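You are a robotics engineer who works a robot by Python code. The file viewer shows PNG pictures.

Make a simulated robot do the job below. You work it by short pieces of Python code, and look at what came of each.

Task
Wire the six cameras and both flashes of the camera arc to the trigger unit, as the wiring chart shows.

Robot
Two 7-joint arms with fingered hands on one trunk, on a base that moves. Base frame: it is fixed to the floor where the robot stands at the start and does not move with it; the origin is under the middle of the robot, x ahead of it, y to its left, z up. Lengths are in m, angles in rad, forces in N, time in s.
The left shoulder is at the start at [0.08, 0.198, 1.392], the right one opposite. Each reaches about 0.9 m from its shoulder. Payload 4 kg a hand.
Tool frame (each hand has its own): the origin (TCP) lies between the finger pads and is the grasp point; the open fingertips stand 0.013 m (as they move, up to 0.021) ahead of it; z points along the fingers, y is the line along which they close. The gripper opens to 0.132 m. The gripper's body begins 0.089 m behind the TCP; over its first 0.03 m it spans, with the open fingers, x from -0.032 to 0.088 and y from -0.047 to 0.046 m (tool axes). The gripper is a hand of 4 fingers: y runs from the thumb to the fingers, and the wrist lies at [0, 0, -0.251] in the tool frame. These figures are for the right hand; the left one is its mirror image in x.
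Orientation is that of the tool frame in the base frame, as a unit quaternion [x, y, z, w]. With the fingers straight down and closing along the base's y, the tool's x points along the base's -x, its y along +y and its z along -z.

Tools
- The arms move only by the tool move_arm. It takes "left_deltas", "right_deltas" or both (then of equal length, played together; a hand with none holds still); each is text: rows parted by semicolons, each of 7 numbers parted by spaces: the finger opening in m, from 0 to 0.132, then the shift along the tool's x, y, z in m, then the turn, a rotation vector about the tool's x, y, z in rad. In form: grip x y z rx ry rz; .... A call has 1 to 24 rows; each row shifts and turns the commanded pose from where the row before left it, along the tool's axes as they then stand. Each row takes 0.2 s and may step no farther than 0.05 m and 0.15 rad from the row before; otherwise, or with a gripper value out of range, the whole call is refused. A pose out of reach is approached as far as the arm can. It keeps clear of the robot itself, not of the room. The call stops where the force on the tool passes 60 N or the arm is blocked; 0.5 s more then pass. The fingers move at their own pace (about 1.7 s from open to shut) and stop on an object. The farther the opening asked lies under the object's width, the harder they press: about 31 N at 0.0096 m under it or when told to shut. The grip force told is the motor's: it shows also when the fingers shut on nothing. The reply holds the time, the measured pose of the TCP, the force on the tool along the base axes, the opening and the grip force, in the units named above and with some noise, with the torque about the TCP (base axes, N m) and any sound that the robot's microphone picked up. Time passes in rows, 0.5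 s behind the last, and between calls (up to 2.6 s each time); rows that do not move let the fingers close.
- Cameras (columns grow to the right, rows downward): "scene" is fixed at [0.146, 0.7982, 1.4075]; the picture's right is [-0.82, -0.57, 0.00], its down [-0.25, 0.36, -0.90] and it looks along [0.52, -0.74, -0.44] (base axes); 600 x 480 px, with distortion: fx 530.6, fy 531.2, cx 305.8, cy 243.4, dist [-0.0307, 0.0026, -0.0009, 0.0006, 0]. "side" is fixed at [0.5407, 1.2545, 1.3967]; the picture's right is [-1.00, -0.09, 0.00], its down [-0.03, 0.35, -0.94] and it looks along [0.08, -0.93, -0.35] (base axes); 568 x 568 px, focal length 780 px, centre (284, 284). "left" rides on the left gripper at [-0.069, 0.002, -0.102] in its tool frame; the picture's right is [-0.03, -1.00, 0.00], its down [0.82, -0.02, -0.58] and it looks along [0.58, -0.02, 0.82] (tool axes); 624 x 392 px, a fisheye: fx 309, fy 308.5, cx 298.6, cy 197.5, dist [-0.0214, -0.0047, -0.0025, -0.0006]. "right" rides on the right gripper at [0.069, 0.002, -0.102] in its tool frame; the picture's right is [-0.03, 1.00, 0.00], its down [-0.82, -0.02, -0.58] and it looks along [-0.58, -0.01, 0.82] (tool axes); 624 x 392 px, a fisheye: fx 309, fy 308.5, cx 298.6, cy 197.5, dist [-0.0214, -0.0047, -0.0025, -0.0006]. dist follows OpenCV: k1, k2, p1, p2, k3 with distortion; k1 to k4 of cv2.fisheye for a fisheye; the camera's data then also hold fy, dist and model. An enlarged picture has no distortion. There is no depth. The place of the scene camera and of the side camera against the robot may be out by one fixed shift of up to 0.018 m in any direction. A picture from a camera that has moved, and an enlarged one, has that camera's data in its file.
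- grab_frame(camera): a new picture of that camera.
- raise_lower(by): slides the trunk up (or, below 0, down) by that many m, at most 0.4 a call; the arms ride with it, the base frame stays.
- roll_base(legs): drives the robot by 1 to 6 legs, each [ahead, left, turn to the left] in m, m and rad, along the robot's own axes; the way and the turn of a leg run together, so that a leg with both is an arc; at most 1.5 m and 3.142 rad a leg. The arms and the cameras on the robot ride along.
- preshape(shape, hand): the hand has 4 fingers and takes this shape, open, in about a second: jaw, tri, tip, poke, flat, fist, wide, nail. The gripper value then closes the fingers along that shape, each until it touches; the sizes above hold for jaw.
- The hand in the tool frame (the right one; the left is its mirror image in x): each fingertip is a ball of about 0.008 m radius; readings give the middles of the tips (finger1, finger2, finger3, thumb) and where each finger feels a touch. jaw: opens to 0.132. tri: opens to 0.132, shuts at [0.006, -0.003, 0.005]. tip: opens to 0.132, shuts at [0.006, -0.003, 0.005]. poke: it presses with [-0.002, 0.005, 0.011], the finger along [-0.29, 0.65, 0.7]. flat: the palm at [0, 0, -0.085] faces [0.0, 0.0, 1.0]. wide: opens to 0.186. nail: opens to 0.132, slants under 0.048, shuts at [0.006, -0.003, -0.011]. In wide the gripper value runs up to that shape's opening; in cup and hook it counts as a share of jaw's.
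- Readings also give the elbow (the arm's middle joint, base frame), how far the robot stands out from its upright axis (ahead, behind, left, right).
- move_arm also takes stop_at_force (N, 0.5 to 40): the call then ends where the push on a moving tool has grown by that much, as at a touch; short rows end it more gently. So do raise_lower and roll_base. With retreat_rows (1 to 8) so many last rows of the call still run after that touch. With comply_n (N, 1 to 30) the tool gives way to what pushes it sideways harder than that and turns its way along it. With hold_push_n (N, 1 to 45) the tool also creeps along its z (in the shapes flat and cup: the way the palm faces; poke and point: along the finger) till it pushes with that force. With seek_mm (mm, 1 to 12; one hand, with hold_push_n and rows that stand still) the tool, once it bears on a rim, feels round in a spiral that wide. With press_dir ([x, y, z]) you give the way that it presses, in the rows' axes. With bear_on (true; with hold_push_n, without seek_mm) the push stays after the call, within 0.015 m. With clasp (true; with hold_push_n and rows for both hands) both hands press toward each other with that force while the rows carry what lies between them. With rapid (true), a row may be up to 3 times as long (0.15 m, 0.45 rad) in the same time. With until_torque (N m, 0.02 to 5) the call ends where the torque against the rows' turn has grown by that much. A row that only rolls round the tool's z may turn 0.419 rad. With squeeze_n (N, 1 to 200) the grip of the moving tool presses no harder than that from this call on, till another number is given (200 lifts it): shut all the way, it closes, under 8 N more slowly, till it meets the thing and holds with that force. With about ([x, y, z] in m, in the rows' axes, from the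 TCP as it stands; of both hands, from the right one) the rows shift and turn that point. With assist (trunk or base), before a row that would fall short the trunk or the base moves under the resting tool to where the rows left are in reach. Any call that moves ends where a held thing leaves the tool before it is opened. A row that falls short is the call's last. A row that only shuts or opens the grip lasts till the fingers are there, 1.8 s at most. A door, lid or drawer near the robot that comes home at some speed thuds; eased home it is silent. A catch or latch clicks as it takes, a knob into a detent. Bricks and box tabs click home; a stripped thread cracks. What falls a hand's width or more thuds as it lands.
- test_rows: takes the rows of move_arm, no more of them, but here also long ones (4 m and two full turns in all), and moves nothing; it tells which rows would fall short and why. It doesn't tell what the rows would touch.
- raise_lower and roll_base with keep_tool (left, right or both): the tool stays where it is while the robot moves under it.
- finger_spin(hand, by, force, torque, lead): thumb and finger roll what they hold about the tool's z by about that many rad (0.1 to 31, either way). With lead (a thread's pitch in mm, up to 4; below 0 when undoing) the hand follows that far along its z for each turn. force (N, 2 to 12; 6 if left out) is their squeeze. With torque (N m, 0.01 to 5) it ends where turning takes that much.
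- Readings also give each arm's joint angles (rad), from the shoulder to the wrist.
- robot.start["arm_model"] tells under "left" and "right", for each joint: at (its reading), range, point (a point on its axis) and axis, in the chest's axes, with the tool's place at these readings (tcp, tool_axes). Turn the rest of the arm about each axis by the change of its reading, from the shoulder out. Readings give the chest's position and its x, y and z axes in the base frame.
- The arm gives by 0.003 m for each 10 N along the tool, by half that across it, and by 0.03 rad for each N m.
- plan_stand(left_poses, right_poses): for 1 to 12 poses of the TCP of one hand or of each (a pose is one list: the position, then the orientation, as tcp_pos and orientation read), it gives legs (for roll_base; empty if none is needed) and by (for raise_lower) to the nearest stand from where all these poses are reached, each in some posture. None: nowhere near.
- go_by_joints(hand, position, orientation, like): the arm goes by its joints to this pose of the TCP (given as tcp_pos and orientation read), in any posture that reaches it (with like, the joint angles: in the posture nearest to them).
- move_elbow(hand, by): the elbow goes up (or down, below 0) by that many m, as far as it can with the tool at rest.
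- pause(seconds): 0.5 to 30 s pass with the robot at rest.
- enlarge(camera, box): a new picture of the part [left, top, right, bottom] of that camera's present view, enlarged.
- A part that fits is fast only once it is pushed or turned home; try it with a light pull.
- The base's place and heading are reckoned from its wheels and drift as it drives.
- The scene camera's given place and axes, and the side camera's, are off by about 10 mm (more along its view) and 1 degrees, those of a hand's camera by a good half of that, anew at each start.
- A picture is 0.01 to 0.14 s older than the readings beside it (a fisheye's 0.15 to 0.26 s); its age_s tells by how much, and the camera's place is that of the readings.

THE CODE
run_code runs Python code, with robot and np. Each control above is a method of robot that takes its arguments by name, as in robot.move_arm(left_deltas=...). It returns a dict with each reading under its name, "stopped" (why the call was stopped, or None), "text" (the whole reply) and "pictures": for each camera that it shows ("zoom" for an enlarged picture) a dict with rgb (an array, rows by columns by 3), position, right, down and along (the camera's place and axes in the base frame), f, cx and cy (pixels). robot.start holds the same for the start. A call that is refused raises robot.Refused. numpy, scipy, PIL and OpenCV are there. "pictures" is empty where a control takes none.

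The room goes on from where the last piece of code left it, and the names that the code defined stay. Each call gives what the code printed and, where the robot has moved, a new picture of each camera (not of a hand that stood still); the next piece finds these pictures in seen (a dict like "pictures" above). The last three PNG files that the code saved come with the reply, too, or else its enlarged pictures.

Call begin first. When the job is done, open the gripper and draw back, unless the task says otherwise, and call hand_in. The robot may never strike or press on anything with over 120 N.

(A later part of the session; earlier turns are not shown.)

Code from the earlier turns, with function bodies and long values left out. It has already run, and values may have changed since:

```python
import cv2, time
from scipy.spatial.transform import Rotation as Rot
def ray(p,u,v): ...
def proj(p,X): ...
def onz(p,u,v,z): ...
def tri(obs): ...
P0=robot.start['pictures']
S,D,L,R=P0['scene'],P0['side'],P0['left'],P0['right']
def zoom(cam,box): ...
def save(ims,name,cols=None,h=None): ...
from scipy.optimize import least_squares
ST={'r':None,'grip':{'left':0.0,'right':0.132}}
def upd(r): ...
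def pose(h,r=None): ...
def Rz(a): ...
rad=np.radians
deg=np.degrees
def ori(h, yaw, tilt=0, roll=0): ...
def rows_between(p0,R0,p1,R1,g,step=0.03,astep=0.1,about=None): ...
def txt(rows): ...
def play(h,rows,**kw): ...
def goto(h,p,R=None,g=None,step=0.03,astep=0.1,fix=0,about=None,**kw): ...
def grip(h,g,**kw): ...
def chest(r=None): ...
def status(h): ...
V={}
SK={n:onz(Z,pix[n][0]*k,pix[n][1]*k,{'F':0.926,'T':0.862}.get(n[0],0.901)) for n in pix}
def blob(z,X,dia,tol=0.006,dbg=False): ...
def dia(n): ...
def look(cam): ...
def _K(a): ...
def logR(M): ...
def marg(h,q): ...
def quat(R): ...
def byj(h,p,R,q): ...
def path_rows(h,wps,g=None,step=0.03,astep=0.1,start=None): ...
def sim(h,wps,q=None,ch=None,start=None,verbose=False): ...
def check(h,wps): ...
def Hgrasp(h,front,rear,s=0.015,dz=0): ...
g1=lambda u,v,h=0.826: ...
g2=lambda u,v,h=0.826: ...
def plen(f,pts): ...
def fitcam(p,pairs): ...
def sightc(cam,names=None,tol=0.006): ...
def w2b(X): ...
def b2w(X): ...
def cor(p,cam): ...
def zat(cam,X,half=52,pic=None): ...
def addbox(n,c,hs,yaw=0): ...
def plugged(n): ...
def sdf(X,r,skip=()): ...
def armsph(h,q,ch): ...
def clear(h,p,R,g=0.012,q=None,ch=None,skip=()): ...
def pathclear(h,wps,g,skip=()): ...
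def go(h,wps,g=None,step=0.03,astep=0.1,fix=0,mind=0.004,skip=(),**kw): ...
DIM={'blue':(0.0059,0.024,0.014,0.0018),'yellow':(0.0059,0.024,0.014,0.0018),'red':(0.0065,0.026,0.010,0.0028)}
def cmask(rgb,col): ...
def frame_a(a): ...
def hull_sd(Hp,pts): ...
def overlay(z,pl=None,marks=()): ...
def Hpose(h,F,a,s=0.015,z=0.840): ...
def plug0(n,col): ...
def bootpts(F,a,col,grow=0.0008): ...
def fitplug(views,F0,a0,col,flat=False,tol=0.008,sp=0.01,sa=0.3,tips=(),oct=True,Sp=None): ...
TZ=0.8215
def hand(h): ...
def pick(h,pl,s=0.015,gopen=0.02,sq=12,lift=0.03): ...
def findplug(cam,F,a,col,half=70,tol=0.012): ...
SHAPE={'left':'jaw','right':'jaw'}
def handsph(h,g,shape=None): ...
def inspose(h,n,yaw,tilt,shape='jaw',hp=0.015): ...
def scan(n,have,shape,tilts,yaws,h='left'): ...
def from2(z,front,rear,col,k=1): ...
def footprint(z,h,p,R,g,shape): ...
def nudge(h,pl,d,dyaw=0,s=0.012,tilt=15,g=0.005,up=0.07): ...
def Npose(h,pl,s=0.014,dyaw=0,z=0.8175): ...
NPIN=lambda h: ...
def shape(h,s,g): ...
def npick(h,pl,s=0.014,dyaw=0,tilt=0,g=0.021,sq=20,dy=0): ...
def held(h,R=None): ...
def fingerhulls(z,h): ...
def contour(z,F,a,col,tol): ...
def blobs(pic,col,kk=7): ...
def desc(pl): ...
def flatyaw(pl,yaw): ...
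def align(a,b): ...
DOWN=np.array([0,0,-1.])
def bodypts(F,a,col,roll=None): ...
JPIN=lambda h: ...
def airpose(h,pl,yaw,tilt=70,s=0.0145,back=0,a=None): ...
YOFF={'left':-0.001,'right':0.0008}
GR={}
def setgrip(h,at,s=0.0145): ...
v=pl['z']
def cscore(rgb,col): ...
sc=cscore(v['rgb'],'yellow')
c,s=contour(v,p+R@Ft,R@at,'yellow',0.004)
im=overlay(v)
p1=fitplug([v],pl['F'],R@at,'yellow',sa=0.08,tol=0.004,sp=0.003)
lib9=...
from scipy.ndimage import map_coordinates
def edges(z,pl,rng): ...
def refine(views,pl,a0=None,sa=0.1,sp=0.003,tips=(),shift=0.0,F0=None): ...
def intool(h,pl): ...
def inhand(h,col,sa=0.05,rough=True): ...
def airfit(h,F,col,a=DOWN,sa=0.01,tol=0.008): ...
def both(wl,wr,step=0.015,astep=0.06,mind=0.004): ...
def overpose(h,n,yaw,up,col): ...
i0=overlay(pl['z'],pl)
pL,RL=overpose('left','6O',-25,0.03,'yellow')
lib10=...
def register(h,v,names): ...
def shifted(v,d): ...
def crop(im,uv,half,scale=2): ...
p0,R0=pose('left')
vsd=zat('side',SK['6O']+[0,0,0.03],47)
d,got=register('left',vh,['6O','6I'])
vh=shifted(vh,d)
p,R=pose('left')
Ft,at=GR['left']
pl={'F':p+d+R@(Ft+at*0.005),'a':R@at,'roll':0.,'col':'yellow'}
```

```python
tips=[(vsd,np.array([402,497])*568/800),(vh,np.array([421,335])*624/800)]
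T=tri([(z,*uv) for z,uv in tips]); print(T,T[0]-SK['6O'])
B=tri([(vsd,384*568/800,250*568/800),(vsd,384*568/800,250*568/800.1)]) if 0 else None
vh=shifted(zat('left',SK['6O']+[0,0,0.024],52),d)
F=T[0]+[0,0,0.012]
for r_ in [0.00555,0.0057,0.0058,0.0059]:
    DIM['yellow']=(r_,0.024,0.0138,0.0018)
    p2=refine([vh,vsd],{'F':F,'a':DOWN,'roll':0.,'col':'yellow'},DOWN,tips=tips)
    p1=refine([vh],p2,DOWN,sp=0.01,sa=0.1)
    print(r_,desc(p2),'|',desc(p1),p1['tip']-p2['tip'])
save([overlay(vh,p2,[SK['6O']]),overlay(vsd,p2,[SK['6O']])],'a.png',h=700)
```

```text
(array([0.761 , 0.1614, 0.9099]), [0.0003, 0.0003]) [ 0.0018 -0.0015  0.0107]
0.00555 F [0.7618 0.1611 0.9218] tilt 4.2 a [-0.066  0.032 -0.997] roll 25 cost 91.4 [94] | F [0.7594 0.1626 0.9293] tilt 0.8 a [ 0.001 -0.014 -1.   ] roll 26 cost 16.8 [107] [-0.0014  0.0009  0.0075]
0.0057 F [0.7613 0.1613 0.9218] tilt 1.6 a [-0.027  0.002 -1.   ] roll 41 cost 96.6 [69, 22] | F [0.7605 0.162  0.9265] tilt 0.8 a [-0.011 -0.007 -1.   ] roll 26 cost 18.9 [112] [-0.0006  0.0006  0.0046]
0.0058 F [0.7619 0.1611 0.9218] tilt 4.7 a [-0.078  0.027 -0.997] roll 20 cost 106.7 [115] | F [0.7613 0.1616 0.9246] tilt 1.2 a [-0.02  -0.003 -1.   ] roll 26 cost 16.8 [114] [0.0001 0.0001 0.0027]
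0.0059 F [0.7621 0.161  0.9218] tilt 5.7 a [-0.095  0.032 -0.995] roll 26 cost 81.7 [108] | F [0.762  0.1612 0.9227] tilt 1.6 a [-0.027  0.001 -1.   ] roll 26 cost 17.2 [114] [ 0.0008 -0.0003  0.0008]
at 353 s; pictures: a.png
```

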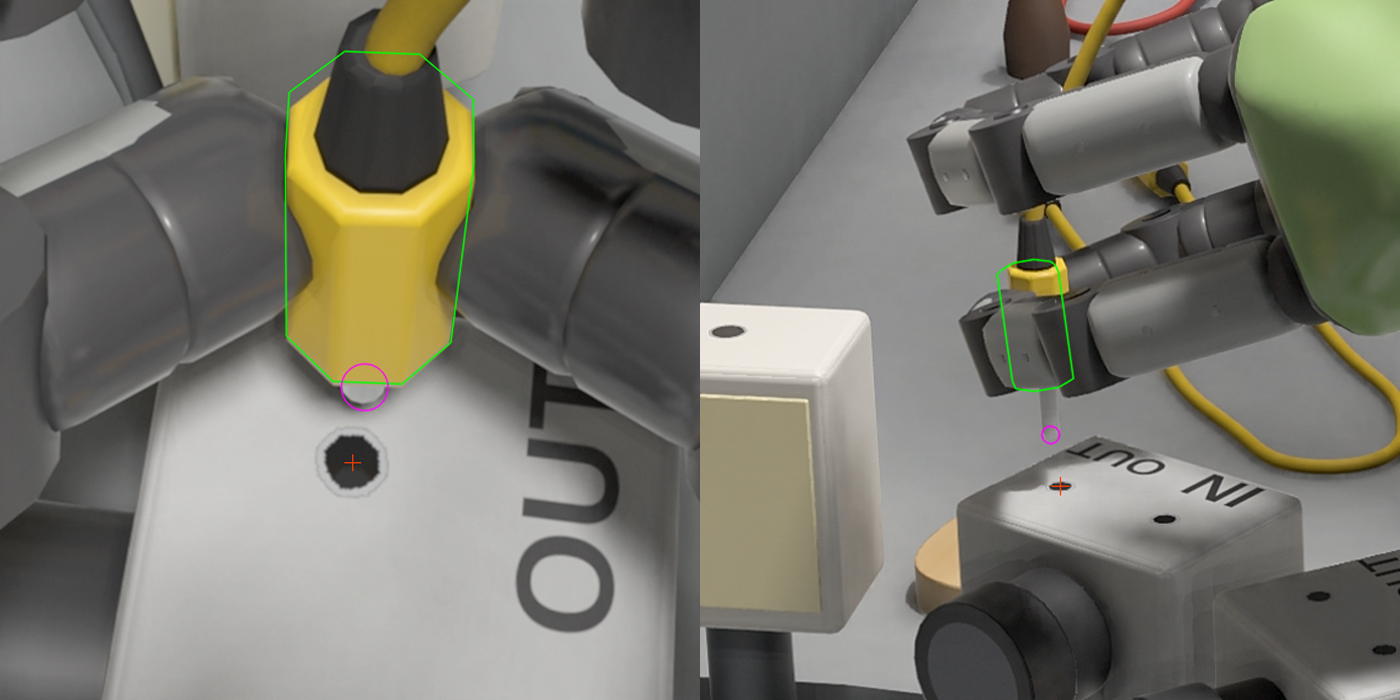

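```python
DIM['yellow']=DIM['blue']=(0.00555,0.024,0.0138,0.0018)
lib11=r'''
RE={'yellow':0.00592,'blue':0.00592,'red':0.0068}
_refine=refine
def refine(views,pl,*a,**k):
    col=pl['col']; d=DIM[col]; DIM[col]=(RE[col],*d[1:])
    try: return _refine(views,pl,*a,**k)
    finally: DIM[col]=d
REG={'left':np.zeros(3),'right':np.zeros(3)}
def measure(h,n,col,sa=0.05):
    pic=look(h); p,R=pose(h); Ft,at=GR[h]; F=p+R@Ft; a=R@at
    mid=(F-a*0.012+SK[n])/2; v=zat(h,mid,56,pic)
    d,got=register(h,v,[n])
    if d is None: print('socket not seen'); d=REG[h]
    REG[h]=d
    pl=refine([v],{'F':F,'a':a,'roll':0.,'col':col},a,sa=sa,F0=F); pl=intool(h,pl); pl['z']=v; pl['d']=d
    pl['e']=pl['tip']+d-SK[n]; print('  reg',(d*1000).round(1),'tip-socket mm',(pl['e']*1000).round(1)); GR[h]=(pl['Ft'],pl['at']); return pl
def shift(h,d,rv=None,about=None,**kw):
    p,R=pose(h); d=np.array(d,float); R1=R if rv is None else Rot.from_rotvec(rv).as_matrix()@R
    ab=np.zeros(3) if about is None else about
    return play(h,rows_between(p,R,p+d+R@ab-R1@ab,R1,ST['grip'][h],kw.pop('step',0.01),0.05,about=ab),**kw)
def aim(h,n,col,up=0.007,it=4,tol=0.0006):
    for i in range(it):
        robot.pause(seconds=0.5); upd(robot.pause(seconds=0.5)); pl=measure(h,n,col); e=pl['e']-[0,0,up]; tl=np.arccos(-pl['a'][2])
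        if np.hypot(*e[:2])<tol and abs(e[2])<0.003 and tl<rad(2.2): break
        if i==it-1: break
        rv=logR(align(pl['a'],DOWN)) if tl>rad(1.8) else None
        if abs(e[2])<0.0015: e[2]=0
        shift(h,-e,rv,pl['Ft']+pl['at']*DIM[col][2])
    return pl
def depth(h,n,col):
    p,R=pose(h); Ft,at=GR[h]; t=p+R@(Ft+at*DIM[col][2])+REG[h]-SK[n]; return t
def descend(h,n,col,to=0.016,f=4,step=0.001):
    t=depth(h,n,col); r=shift(h,[0,0,-(t[2]+to)],step=max(step,(t[2]+to)/23.5),stop_at_force=f)
    print('  tip',(depth(h,n,col)*1000).round(1),'F',r[h+'_wrist_force'],[l for l in r['text'].split('\n') if 'sound' in l or 'hear' in l or 'click' in l]); return r
'''
exec(lib11)
p,R=pose('left'); GR['left']=(R.T@(p1['F']-d-p),R.T@p1['a'])
pl=aim('left','6O','yellow'); i0=overlay(pl['z'],pl)
r=descend('left','6O','yellow'); hand('left')
save([i0,zat('left',SK['6O']+[0,0,0.012],56),zat('side',SK['6O']+[0,0,0.02],47)],'a.png',h=520)
```

```text
left F [0.7611 0.1602 0.9225] tilt 1.6 a [-0.028  0.001 -1.   ] roll 26 cost 15.7 [112] | s 13.9 off [-0.2 -1.5  0.5] at [ 0.934 -0.007  0.356]
  reg [0.9 0.9 0.1] tip-socket mm [ 2.4 -1.7  9.6]
socket not seen
left F [0.7585 0.1604 0.9189] tilt 7.5 a [-0.104 -0.078 -0.992] roll 26 cost 31.4 [67] | s 16.0 off [-0.4  0.3  1.4] at [ 0.94  -0.112  0.323]
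  reg [0.9 0.9 0.1] tip-socket mm [-1.3 -2.7  6.1]
socket not seen
left F [0.7593 0.163  0.9186] tilt 1.9 a [ 0.03   0.015 -0.999] roll 28 cost 21.7 [74] | s 16.3 off [-0.1  1.7  0.7] at [ 0.935 -0.09   0.344]
  reg [0.9 0.9 0.1] tip-socket mm [1.4 1.3 5.7]
socket not seen
left F [0.7579 0.1629 0.9192] tilt 4.9 a [ 0.049  0.07  -0.996] roll 25 cost 16.7 [112] | s 15.0 off [ 0.3  1.  -0.9] at [ 0.935 -0.004  0.354]
  reg [0.9 0.9 0.1] tip-socket mm [0.2 1.9 6.3]
STOPPED stopped in row 17 (left hand): the force on the tool changed by as much as was asked; the commanded pose now lies on the row's line, as far along as the tool got
  tip [-0.5  2.2 -6.6] F [0.8, 0.9, 1.5] []
left w 0.0028 f 19.9 tips [[0.0183, 0.0104, 0.0048], [0.018, -0.0115, 0.005]] touch [None, [0.0171, 0.005, 0.0044], [0.0175, -0.0056, 0.0053], None] F [0.8, 0.9, 1.5]
at 363 s; pictures: scene, left, side, a.png
```

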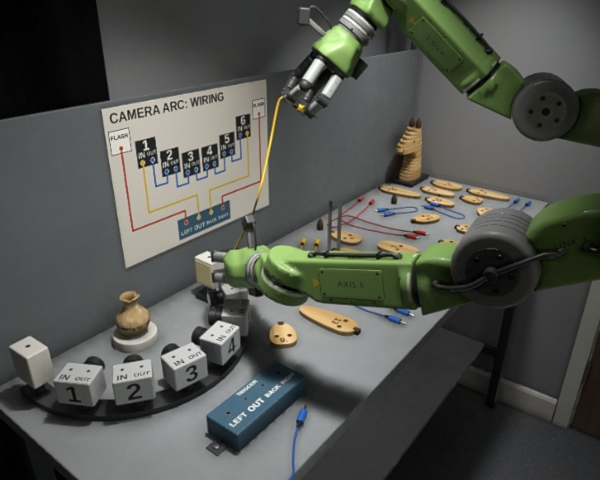

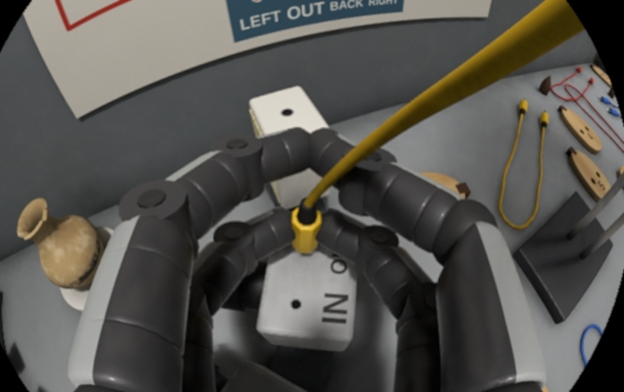

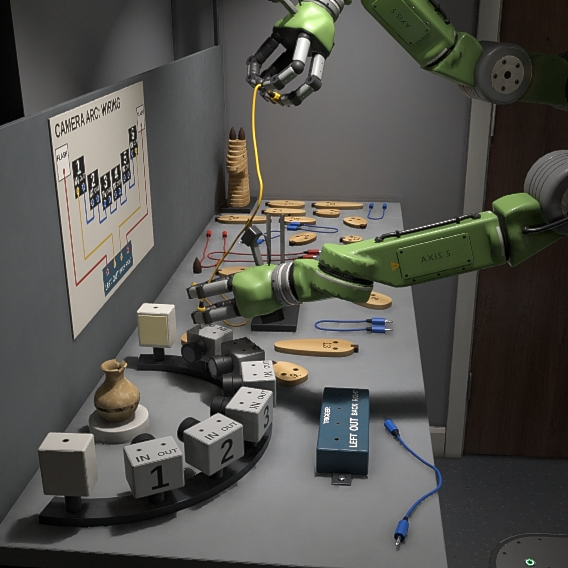

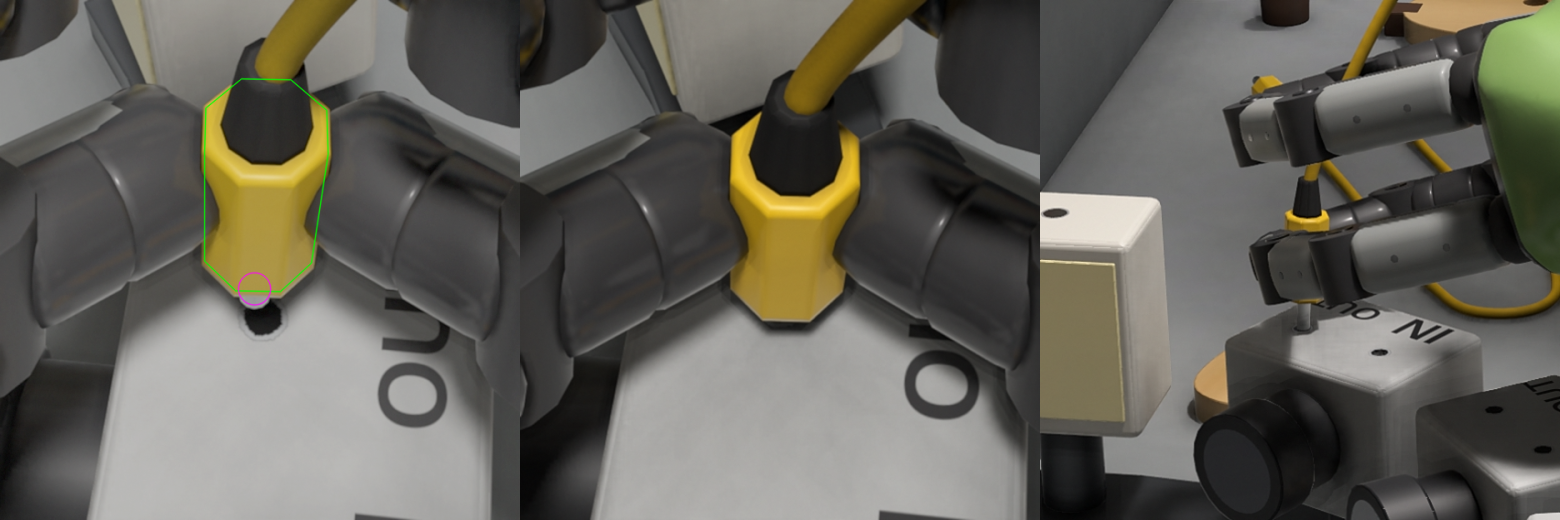

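```python
def snd(r): return [l for l in r['text'].split('\n') if any(w in l.lower() for w in('sound','hear','click','thud','microph'))]
Ft,at=GR['left']; p,R=pose('left')
r=shift('left',[0,0,0],logR(align(R@at,DOWN)),Ft+at*0.009); print(depth('left','6O','yellow')*1000,r['left_wrist_force'])
for i in range(12):
    p,R=pose('left'); r=play('left',[[0,*(R.T@[0,0,-0.001]),0,0,0],[0]*7,[0]*7]); F_=np.array(r['left_mean force'])
    print((depth('left','6O','yellow')*1000).round(1),F_,snd(r))
    if np.linalg.norm(F_)>11: break
hand('left')
save([zat('left',SK['6O']+[0,0,0.012],56),zat('side',SK['6O']+[0,0,0.02],47)],'a.png',h=520)
```

```text
[-0.6003  1.3686 -6.3165] [1.5, -1.1, -0.6]
[-0.7  0.8 -6.2] [1.02 0.83 0.12] []
[-0.   0.8 -6.4] [0.87 0.21 2.37] []
[-1.6  0.6 -7.2] [1.13 0.56 2.89] []
[-0.7  0.8 -8.8] [0.48 0.41 3.21] []
[ 0.1  0.5 -9.5] [-0.28  0.58  3.21] []
[-0.1  0.4 -9.6] [0.85 1.09 3.39] []
[-0.7  1.7 -9.9] [1.32 0.52 4.71] []
[  0.7   1.5 -10.7] [0.52 0.49 5.92] []
[-0.1  1.  -8.9] [0.72 0.42 6.02] []
[  0.3   1.5 -10.6] [-0.84 -0.77  7.04] []
[  0.7   1.9 -11.8] [-0.24 -1.33  8.14] []
[  0.7   1.5 -12. ] [-0.13 -0.56  9.46] []
left w 0.0028 f 20.0 tips [[0.0183, 0.0104, 0.0048], [0.018, -0.0115, 0.005]] touch [None, [0.0179, 0.0048, 0.0053], [0.018, -0.0057, 0.0038], None] F [-0.13, -0.56, 9.46]
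at 373 s; pictures: scene, left, side, a.png
```

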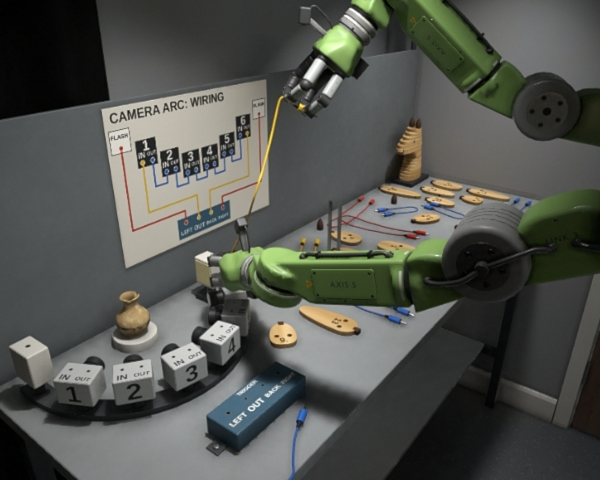

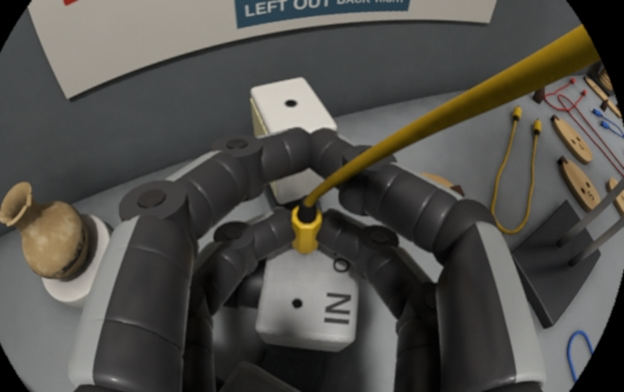

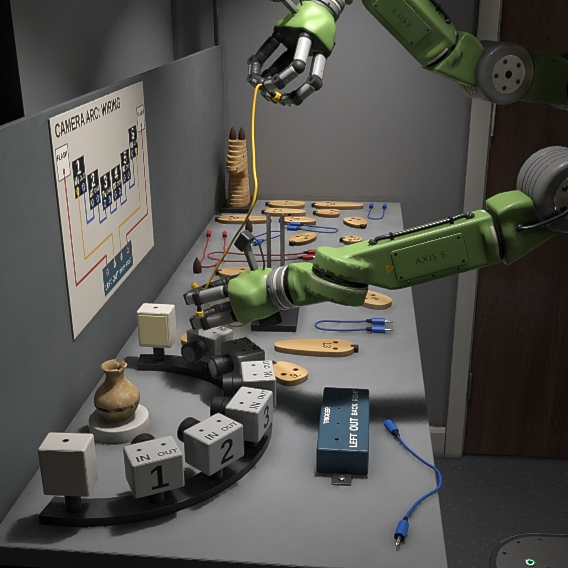

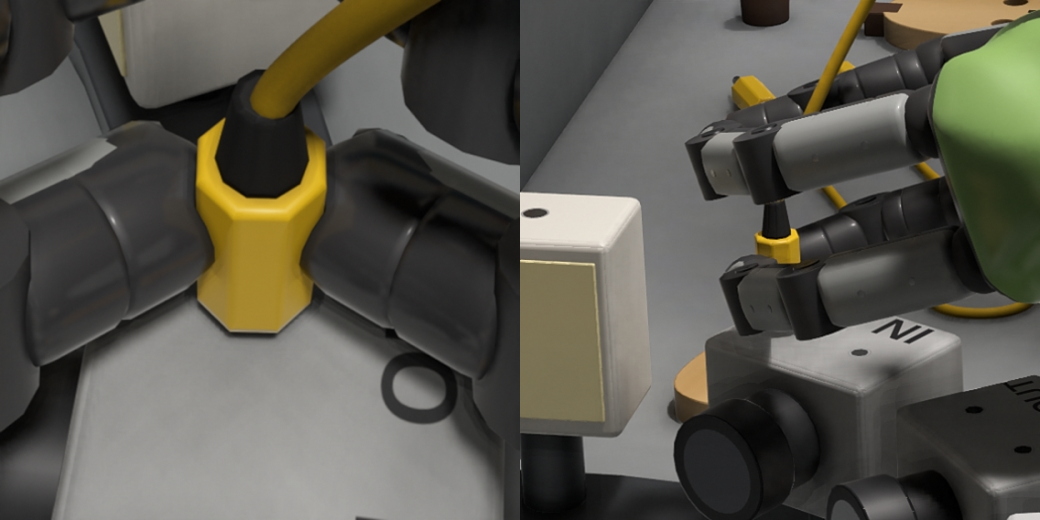

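```python
for i in range(7):
    p,R=pose('left'); r=play('left',[[0,*(R.T@[0,0,-0.001]),0,0,0],[0]*7,[0]*7]); F_=np.array(r['left_mean force'])
    print((depth('left','6O','yellow')*1000).round(1),F_,snd(r))
    if np.linalg.norm(F_)>15: break
for i in range(14):
    p,R=pose('left'); r=play('left',[[0,*(R.T@[0,0,0.0015]),0,0,0],[0]*7,[0]*7]); F_=np.array(r['left_mean force'])
    print('up',(depth('left','6O','yellow')*1000).round(1),F_,snd(r))
    if F_[2]<1: break
hand('left'); print(r['text'][-400:])
save([zat('left',SK['6O']+[0,0,0.012],56),zat('side',SK['6O']+[0,0,0.02],47)],'a.png',h=520)
```

```text
[  0.6   0.2 -12.5] [-0.98 -1.26  9.86] []
[  0.7   0.4 -15.7] [-0.16 -0.88  8.19] ['heard: snap']
[  0.5   0.4 -15.8] [-0.14 -0.67  7.43] []
[  0.2   2.  -17.4] [-0.24 -0.58  8.  ] []
[  0.4   2.  -17.6] [-0.11 -0.97 10.58] []
[  0.4   1.9 -17.6] [ 0.08 -0.68 10.44] []
[  0.5   1.9 -17.7] [ 0.2  -0.88 11.84] []
up [  0.4   1.8 -17.7] [-0.13 -0.9  11.39] []
up [  0.2   1.9 -17.4] [ 0.16 -0.98  8.03] []
up [  0.2   1.9 -17.3] [ 1.12 -0.69  6.15] []
up [  0.2   1.7 -17.2] [0.65 0.95 4.68] []
up [ -0.1   1.7 -17.1] [ 1.49 -0.36  3.38] []
up [  0.1   1.8 -17. ] [0.31 0.26 1.95] []
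up [ -0.    0.5 -15.7] [ 0.78  0.36 -2.56] []
left w 0.0025 f 19.9 tips [[0.0183, 0.0104, 0.0048], [0.018, -0.0115, 0.005]] touch [None, [0.0182, 0.0049, 0.0051], [0.0179, -0.0063, 0.0047], None] F [0.78, 0.36, -2.56]
073, 0.803, 0.942, -2.016, 1.923]
right_elbow: [0.302, -0.1136, 1.2493]
left joints allow a turn about the tool's z of: [3.491, -2.967]
trunk travel left (down, up): [-0.788, 0.052]
robot x, y, heading: [0.0023, -0.0003, 0.0]
stands out: [0.783, 0.275, 0.321, 0.284]
chest position: [0.0049, 0.001, 1.3785]
chest axes: [[1.0, 0.0, -0.0036], [0.0, 1.0, -0.0008], [0.0036, 0.0008, 1.0]]
stops so far: 2
at 383 s; pictures: scene, left, side, a.png
```

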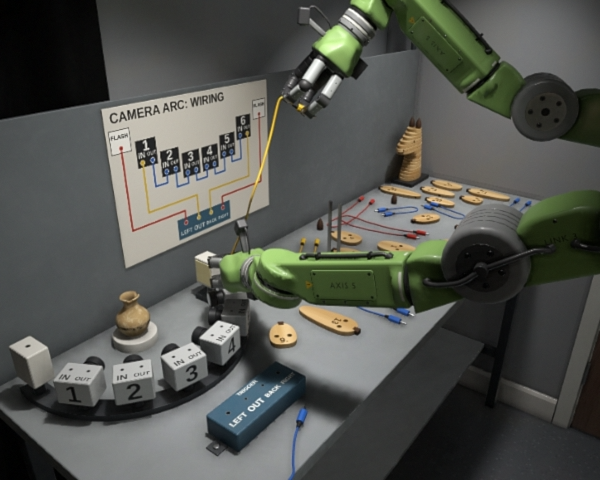

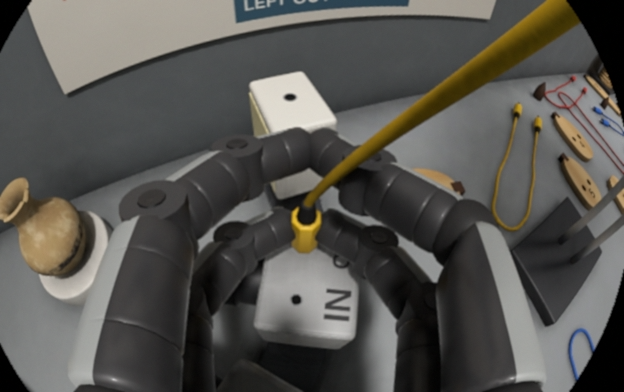

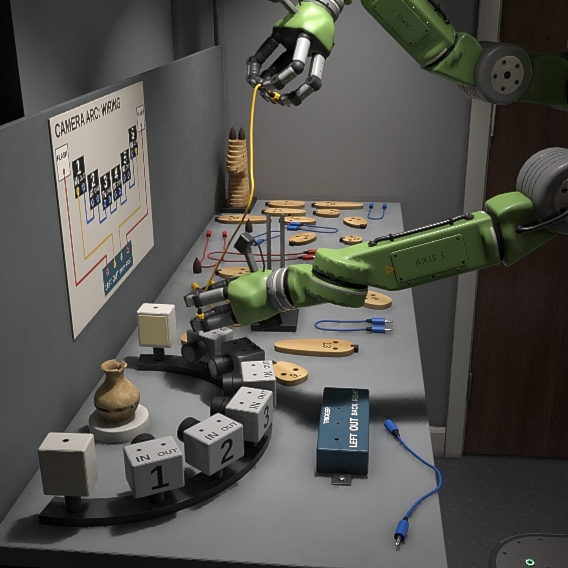

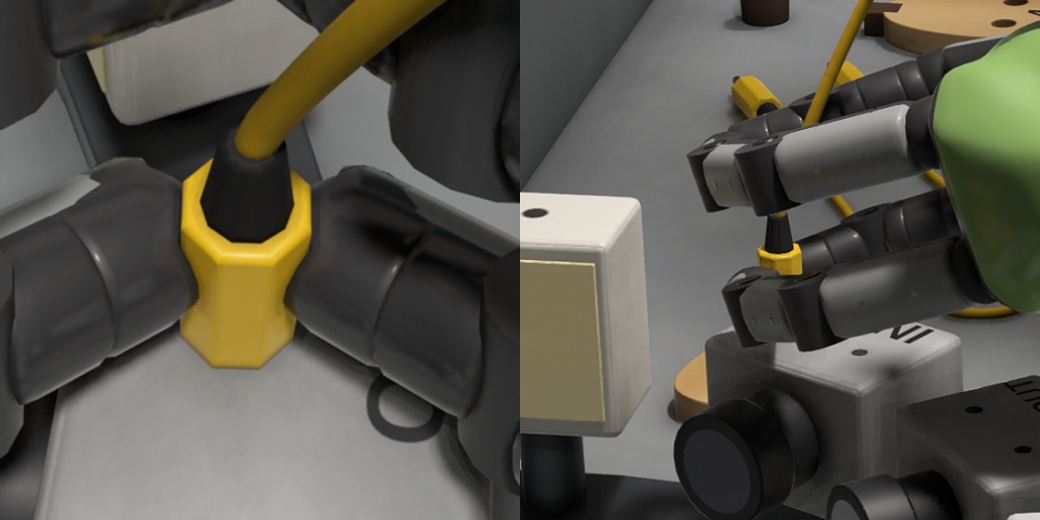

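```python
def fwd(h):
    z=pose(h)[1][:,2].copy(); z[2]=0; return z/np.linalg.norm(z)
shift('left',[0,0,-0.001])
grip('left',0.022); hand('left'); f=fwd('left')
shift('left',[0,0,0.004]); grip('left',0.04); shift('left',-0.05*f+[0,0,0.01],step=0.008); hand('left')
p,R=pose('left'); go('left',[(p-0.07*f+[0,0.05,0.06],R)]); plugged('6O')
def seat(n,col,cams=('side','scene')):
    vs=[zat(c,SK[n]+[0,0,0.015],47 if c=='side' else 50) for c in cams]
    pl={'F':SK[n].copy(),'a':DOWN,'roll':None,'col':col}; pl['tip']=pl['F']+DOWN*0.001
    return [crop(overlay(v,pl),proj(v,SK[n]+[0,0,0.014]),130,2) for v in vs]
save(seat('6O','yellow'),'a.png')
```

```text
left w 0.0221 f 0.0 tips [[0.0181, 0.0194, 0.0045], [0.0183, -0.0187, 0.005]] touch None F [0.06, 0.27, -1.72]
left w 0.0392 f 0.1 tips [[0.0182, 0.028, 0.0055], [0.0185, -0.0284, 0.0053]] touch None F [1.1, -0.2, 0.2]
off target left [0.0042 0.0033]
at 389 s; pictures: scene, left, side, a.png
```

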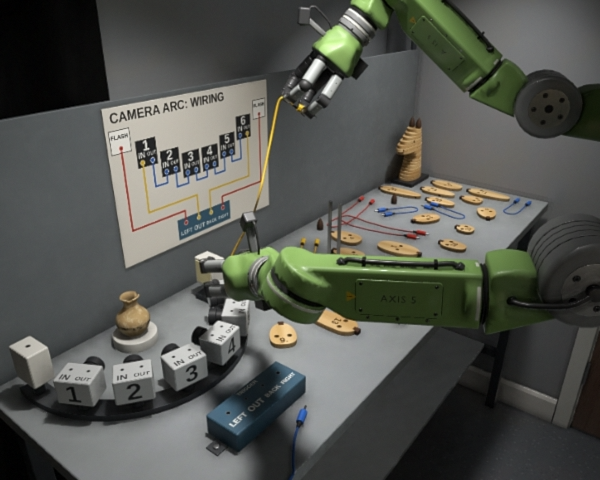

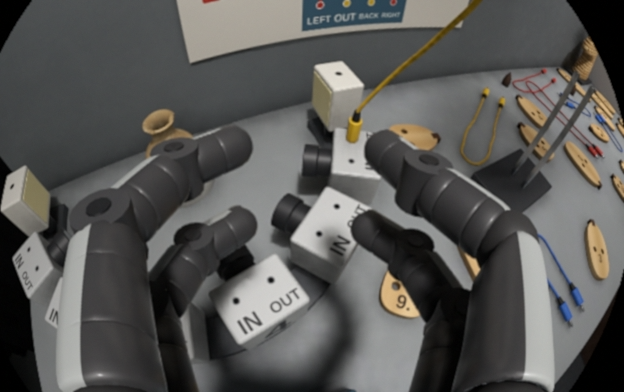

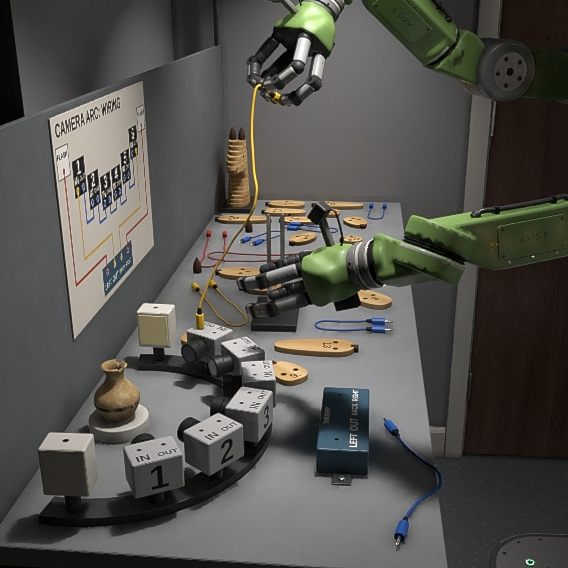

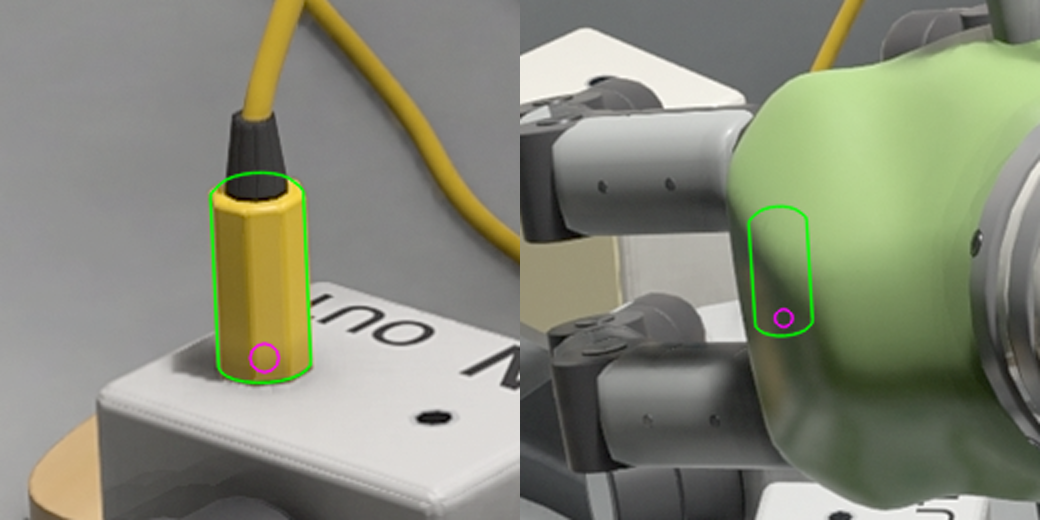

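```python
go('left',[([0.62,0.36,1.06],ori('left',-30,65)),([0.56,0.52,1.08],ori('left',-10,45))])
wps=[([0.68,0.065,1.12],ori('right',55,25)),([0.63,0.07,1.00],ori('right',35,12)),([0.58,0.08,0.92],ori('right',10,3))]
print(sim('right',wps,verbose=True)[:2])
go('right',wps,step=0.012,astep=0.05); hand('right'); status('right')
save([zat('side',[0.68,0.12,0.9],100),zat('scene',[0.68,0.12,0.9],80)],'a.png')
```

```text
off target left [0.0045 0.0061]
   0.0 [-0.31  0.62  0.79  0.55  0.9  -1.96  1.62]
   0.0 [-0.43  0.51  0.73  0.53  0.65 -1.89  2.  ]
   0.0 [-0.51  0.53  0.59  0.45  0.57 -1.85  2.49]
(np.float64(0.0), np.float64(0.1))
right w 0.0 f 20.3 tips [[-0.0182, 0.0105, -0.0127], [-0.018, -0.0108, -0.0119]] touch [None, [-0.0183, 0.006, -0.0125], [-0.0174, -0.0061, -0.0118], None] F [0.6, -0.1, -0.5]
right p [0.5808, 0.08, 0.9182] q [-0.513, 0.515, 0.658, 0.394, 0.557, -1.831, 2.489] F [0.6, -0.1, -0.5] w 0.0 20.3 elbow [0.2986, -0.0744, 1.2086] chest [0.0034, 0.0027, 1.387]
at 399 s; pictures: scene, right, left, side, a.png
```

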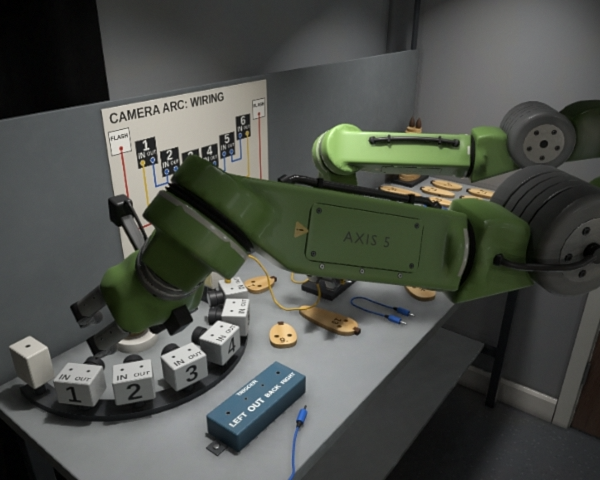

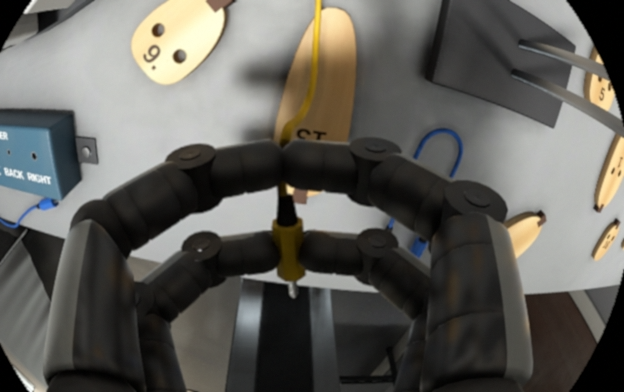

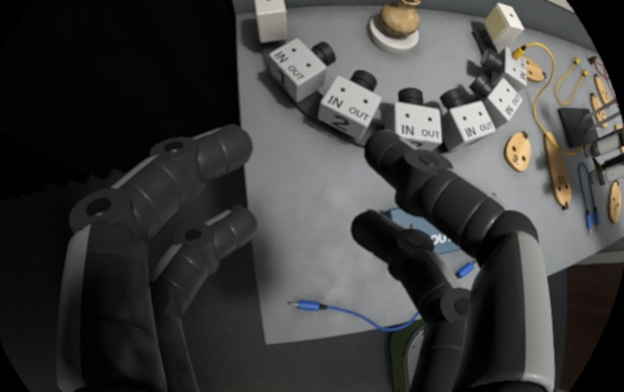

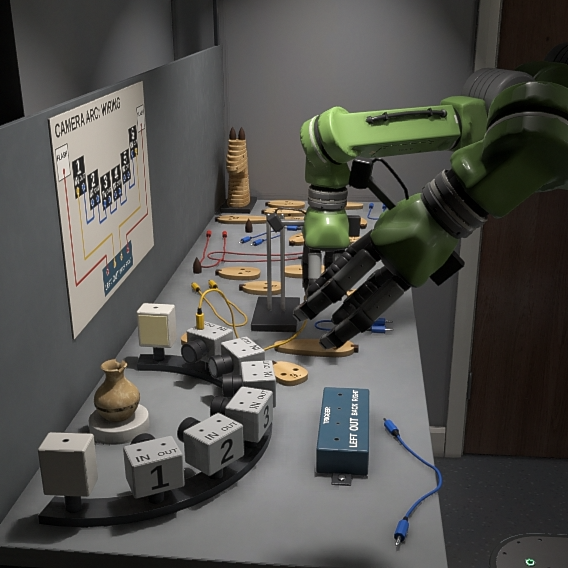

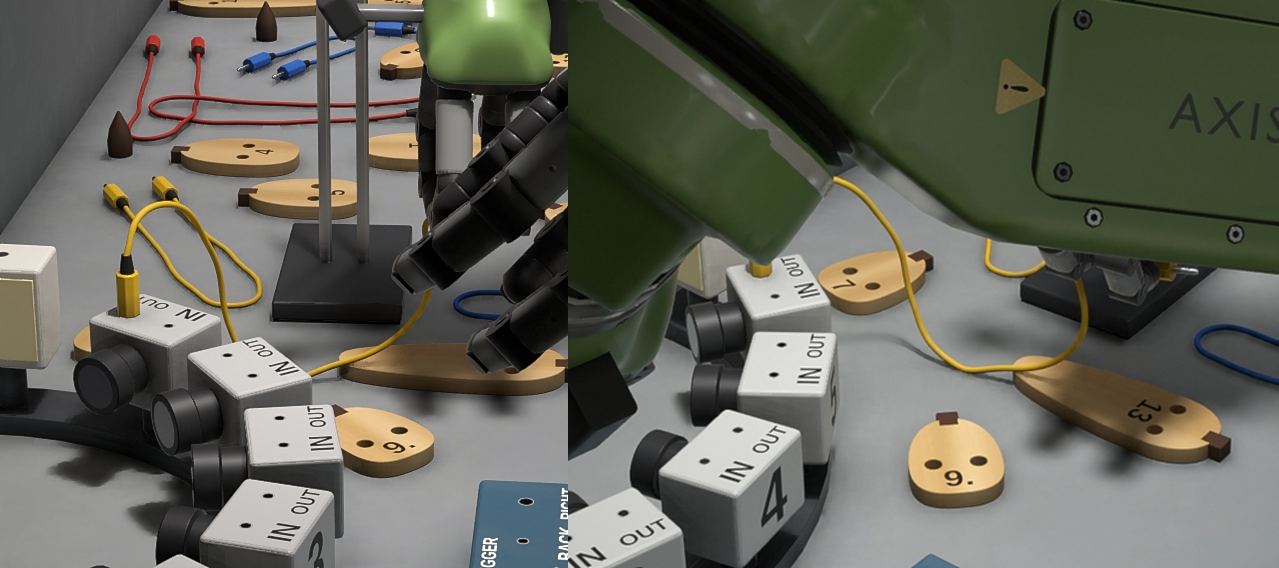

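```python
R_=ori('right',2,3)
go('right',[([0.535,0.125,0.865],R_),([0.515,0.15,0.835],R_)],step=0.008,fix=1)
goto('right',[0.515,0.15,0.815],R_,step=0.002,stop_at_force=2); print(pose('right')[0])
grip('right',0.024); shift('right',[0,0,0.07],step=0.01); shape('right','jaw',0.06); robot.pause(seconds=0.5)
Y1end=findplug('right',np.array([0.483,0.15,TZ+0.00555]),np.array([-1.,0,0]),'yellow',half=110)
pg,Rg=Npose('right',Y1end)
save([footprint(Y1end['z'],'right',pg,Rg,0.021,'nail')],'a.png')
```

```text
STOPPED stopped in row 10 (right hand): the force on the tool changed by as much as was asked; the commanded pose now lies on the row's line, as far along as the tool got
off target right [0.0041 0.0039]
[0.5161 0.1499 0.8189]
plug [0.4868 0.148  0.8271] 14.3 cost 8.6 [236]
at 413 s; pictures: scene, right, side, a.png
```

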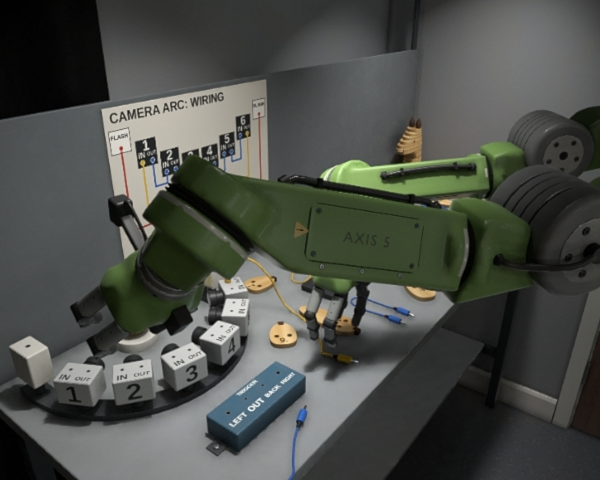

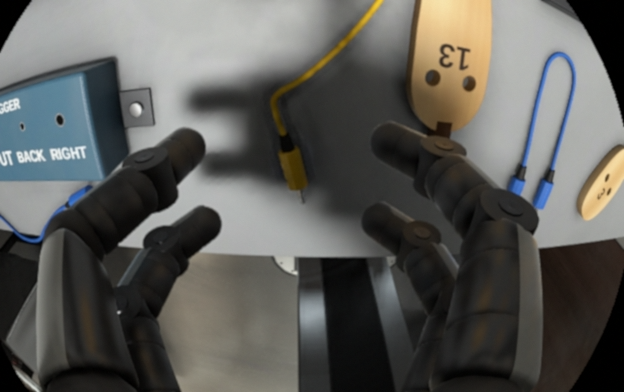

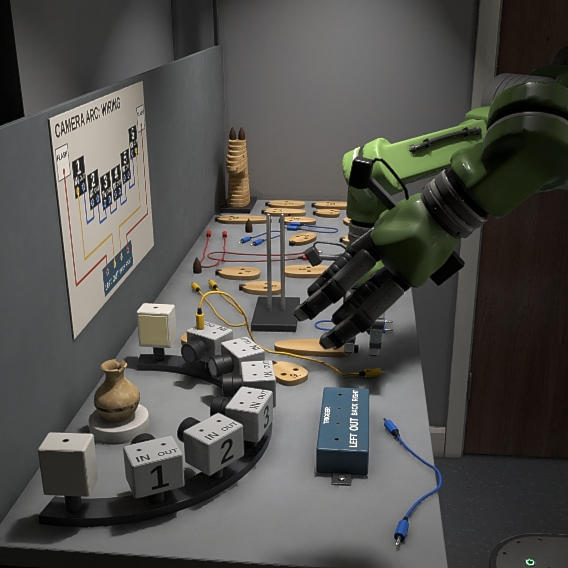

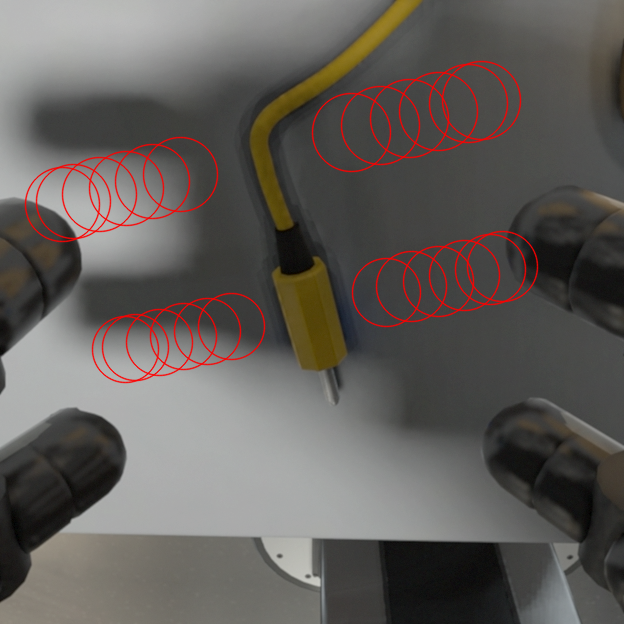

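```python
b1=V['b1']; s1p=cor(V['s1'],'left'); Rr=cor(P0['right'],'right'); Sc=cor(S,'scene')
bt=tri([(b1,175,202),(s1p,285,338)]); print('button',bt)
for zz in(0.15,0.25,0.3,0.35): print(zz,onz(b1,206,240,zz),onz(b1,221,240,zz))
print('shelf corner',tri([(Rr,157,101),(Sc,483,345)]))
print('leg',tri([(Rr,178,68),(Sc,492,405)]))
save([zoom('scene',[380,230,580,480]),zoom('right',[230,240,460,390])],'a.png',h=560)
```

```text
button (array([0.1672, 0.13  , 0.3173]), [0.0005, 0.0005])
0.15 [0.2011 0.0136 0.15  ] [0.2485 0.016  0.15  ]
0.25 [0.2311 0.029  0.25  ] [0.2732 0.0311 0.25  ]
0.3 [0.2461 0.0367 0.3   ] [0.2856 0.0387 0.3   ]
0.35 [0.2611 0.0444 0.35  ] [0.2979 0.0463 0.35  ]
shelf corner (array([ 0.4937, -0.857 ,  0.249 ]), [0.0036, 0.0036])
leg (array([ 0.4301, -0.873 , -0.0099]), [0.0047, 0.0047])
at 413 s; pictures: a.png
```

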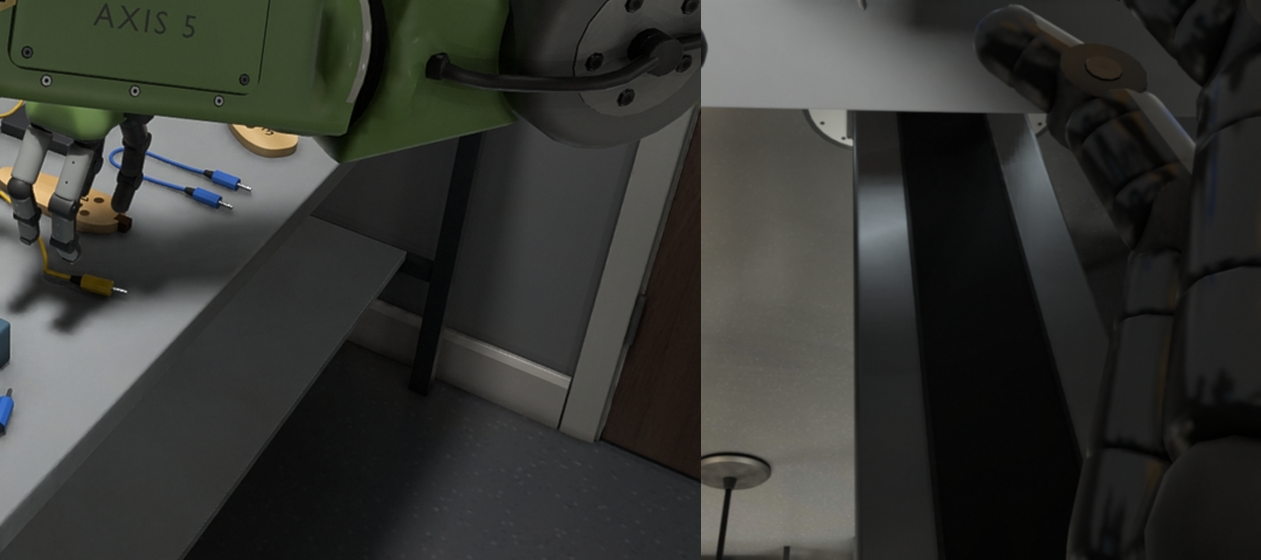

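```python
lib12=r'''
def basepose(): return np.array(ST['r']['robot x, y, heading'])
def ridecheck(d,dth=0,hands=('left','right')):
    cp,cR=chest(); best=(9,); b=basepose(); o=np.array([b[0],b[1],0])
    for f in np.linspace(0,1,int(max(np.linalg.norm(d)/0.015,abs(dth)/0.03))+2):
        Rr=Rz(dth*f); T=lambda X:o+Rr@(X-o)+np.array(d)*f
        for h in hands:
            p,R=pose(h); c=clear(h,T(p),Rr@R,ST['grip'][h],np.array(ST['r'][h+'_joint angles']),(T(cp),Rr@cR))
            if c[0]<best[0]: best=(*c,h,round(f,2))
    return best
def drive(x,y,keep=None,mind=0.012):
    b=basepose(); d=np.array([x-b[0],y-b[1],0]); assert x<=0.165 and y>-0.6 and (x<0.125 or -0.53<y<0.2)
    hs=[h for h in('left','right') if keep not in(h,'both')]
    if hs:
        c=ridecheck(d,0,hs)
        if c[0]<mind: raise RuntimeError(f'ride clearance {c}')
    l=Rz(-b[2])@d; kw={'keep_tool':keep} if keep else {}
    r=upd(robot.roll_base(legs=[[float(l[0]),float(l[1]),0.0]],**kw))
    print('base',r['robot x, y, heading'],r['stopped']); return r
def trunk(z,keep=None,mind=0.012):
    d=z-chest()[0][2]; hs=[h for h in('left','right') if keep not in(h,'both')]
    if hs:
        c=ridecheck(np.array([0,0,d]),0,hs)
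        if c[0]<mind: raise RuntimeError(f'ride clearance {c}')
    r=upd(robot.raise_lower(by=float(d),**({'keep_tool':keep} if keep else {}))); print('chest',r['chest position'],r['stopped']); return r
'''
exec(lib12)
go('left',[([0.42,0.56,1.22],ori('left',10,50))])
go('right',[([0.53,0.12,1.08],ori('right',30,20)),([0.54,-0.05,1.2],ori('right',40,35)),([0.58,-0.2,1.22],ori('right',50,35))])
drive(0.14,0.0); trunk(1.27); status('left'); status('right')
go('right',[([0.76,-0.2,1.08],ori('right',90,15)),([0.78,-0.17,0.98],ori('right',116,12))]); robot.pause(seconds=0.5); status('right')
F,a=plug0('Y2b','yellow'); pl=findplug('right',F,a,'yellow',half=60)
V['w']=zat('right',[0.79,-0.13,0.826],170)
pg,Rg=Npose('right',pl); save([footprint(V['w'],'right',pg,Rg,0.021,'nail')],'a.png',h=900)
```

```text
base [0.1361, 0.0017, 0.002] None
chest [0.1428, 0.0019, 1.2726] None
left p [0.5581, 0.5585, 1.1165] q [1.145, -0.394, 1.662, 1.035, 1.386, -2.065, 1.6] F [0.6, -0.6, 0.2] w 0.0393 0.1 elbow [0.2652, 0.2977, 1.1012] chest [0.1428, 0.0019, 1.2726]
right p [0.7188, -0.2015, 1.1151] q [0.279, 0.049, 1.489, 0.806, 1.703, -2.634, 1.862] F [0.3, 0.9, 0.0] w 0.0599 0.0 elbow [0.3918, -0.2454, 1.1362] chest [0.1428, 0.0019, 1.2726]
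right p [0.7808, -0.1717, 0.9794] q [0.04, 0.707, 0.714, 0.45, 1.248, -2.58, 0.623] F [0.3, -0.5, 0.6] w 0.0599 0.1 elbow [0.5012, -0.2063, 1.1682] chest [0.1425, 0.0015, 1.2881]
plug [ 0.8117 -0.2211  0.8271] 118.3 cost 16.9 [323]
at 428 s; pictures: scene, right, left, side, a.png
```

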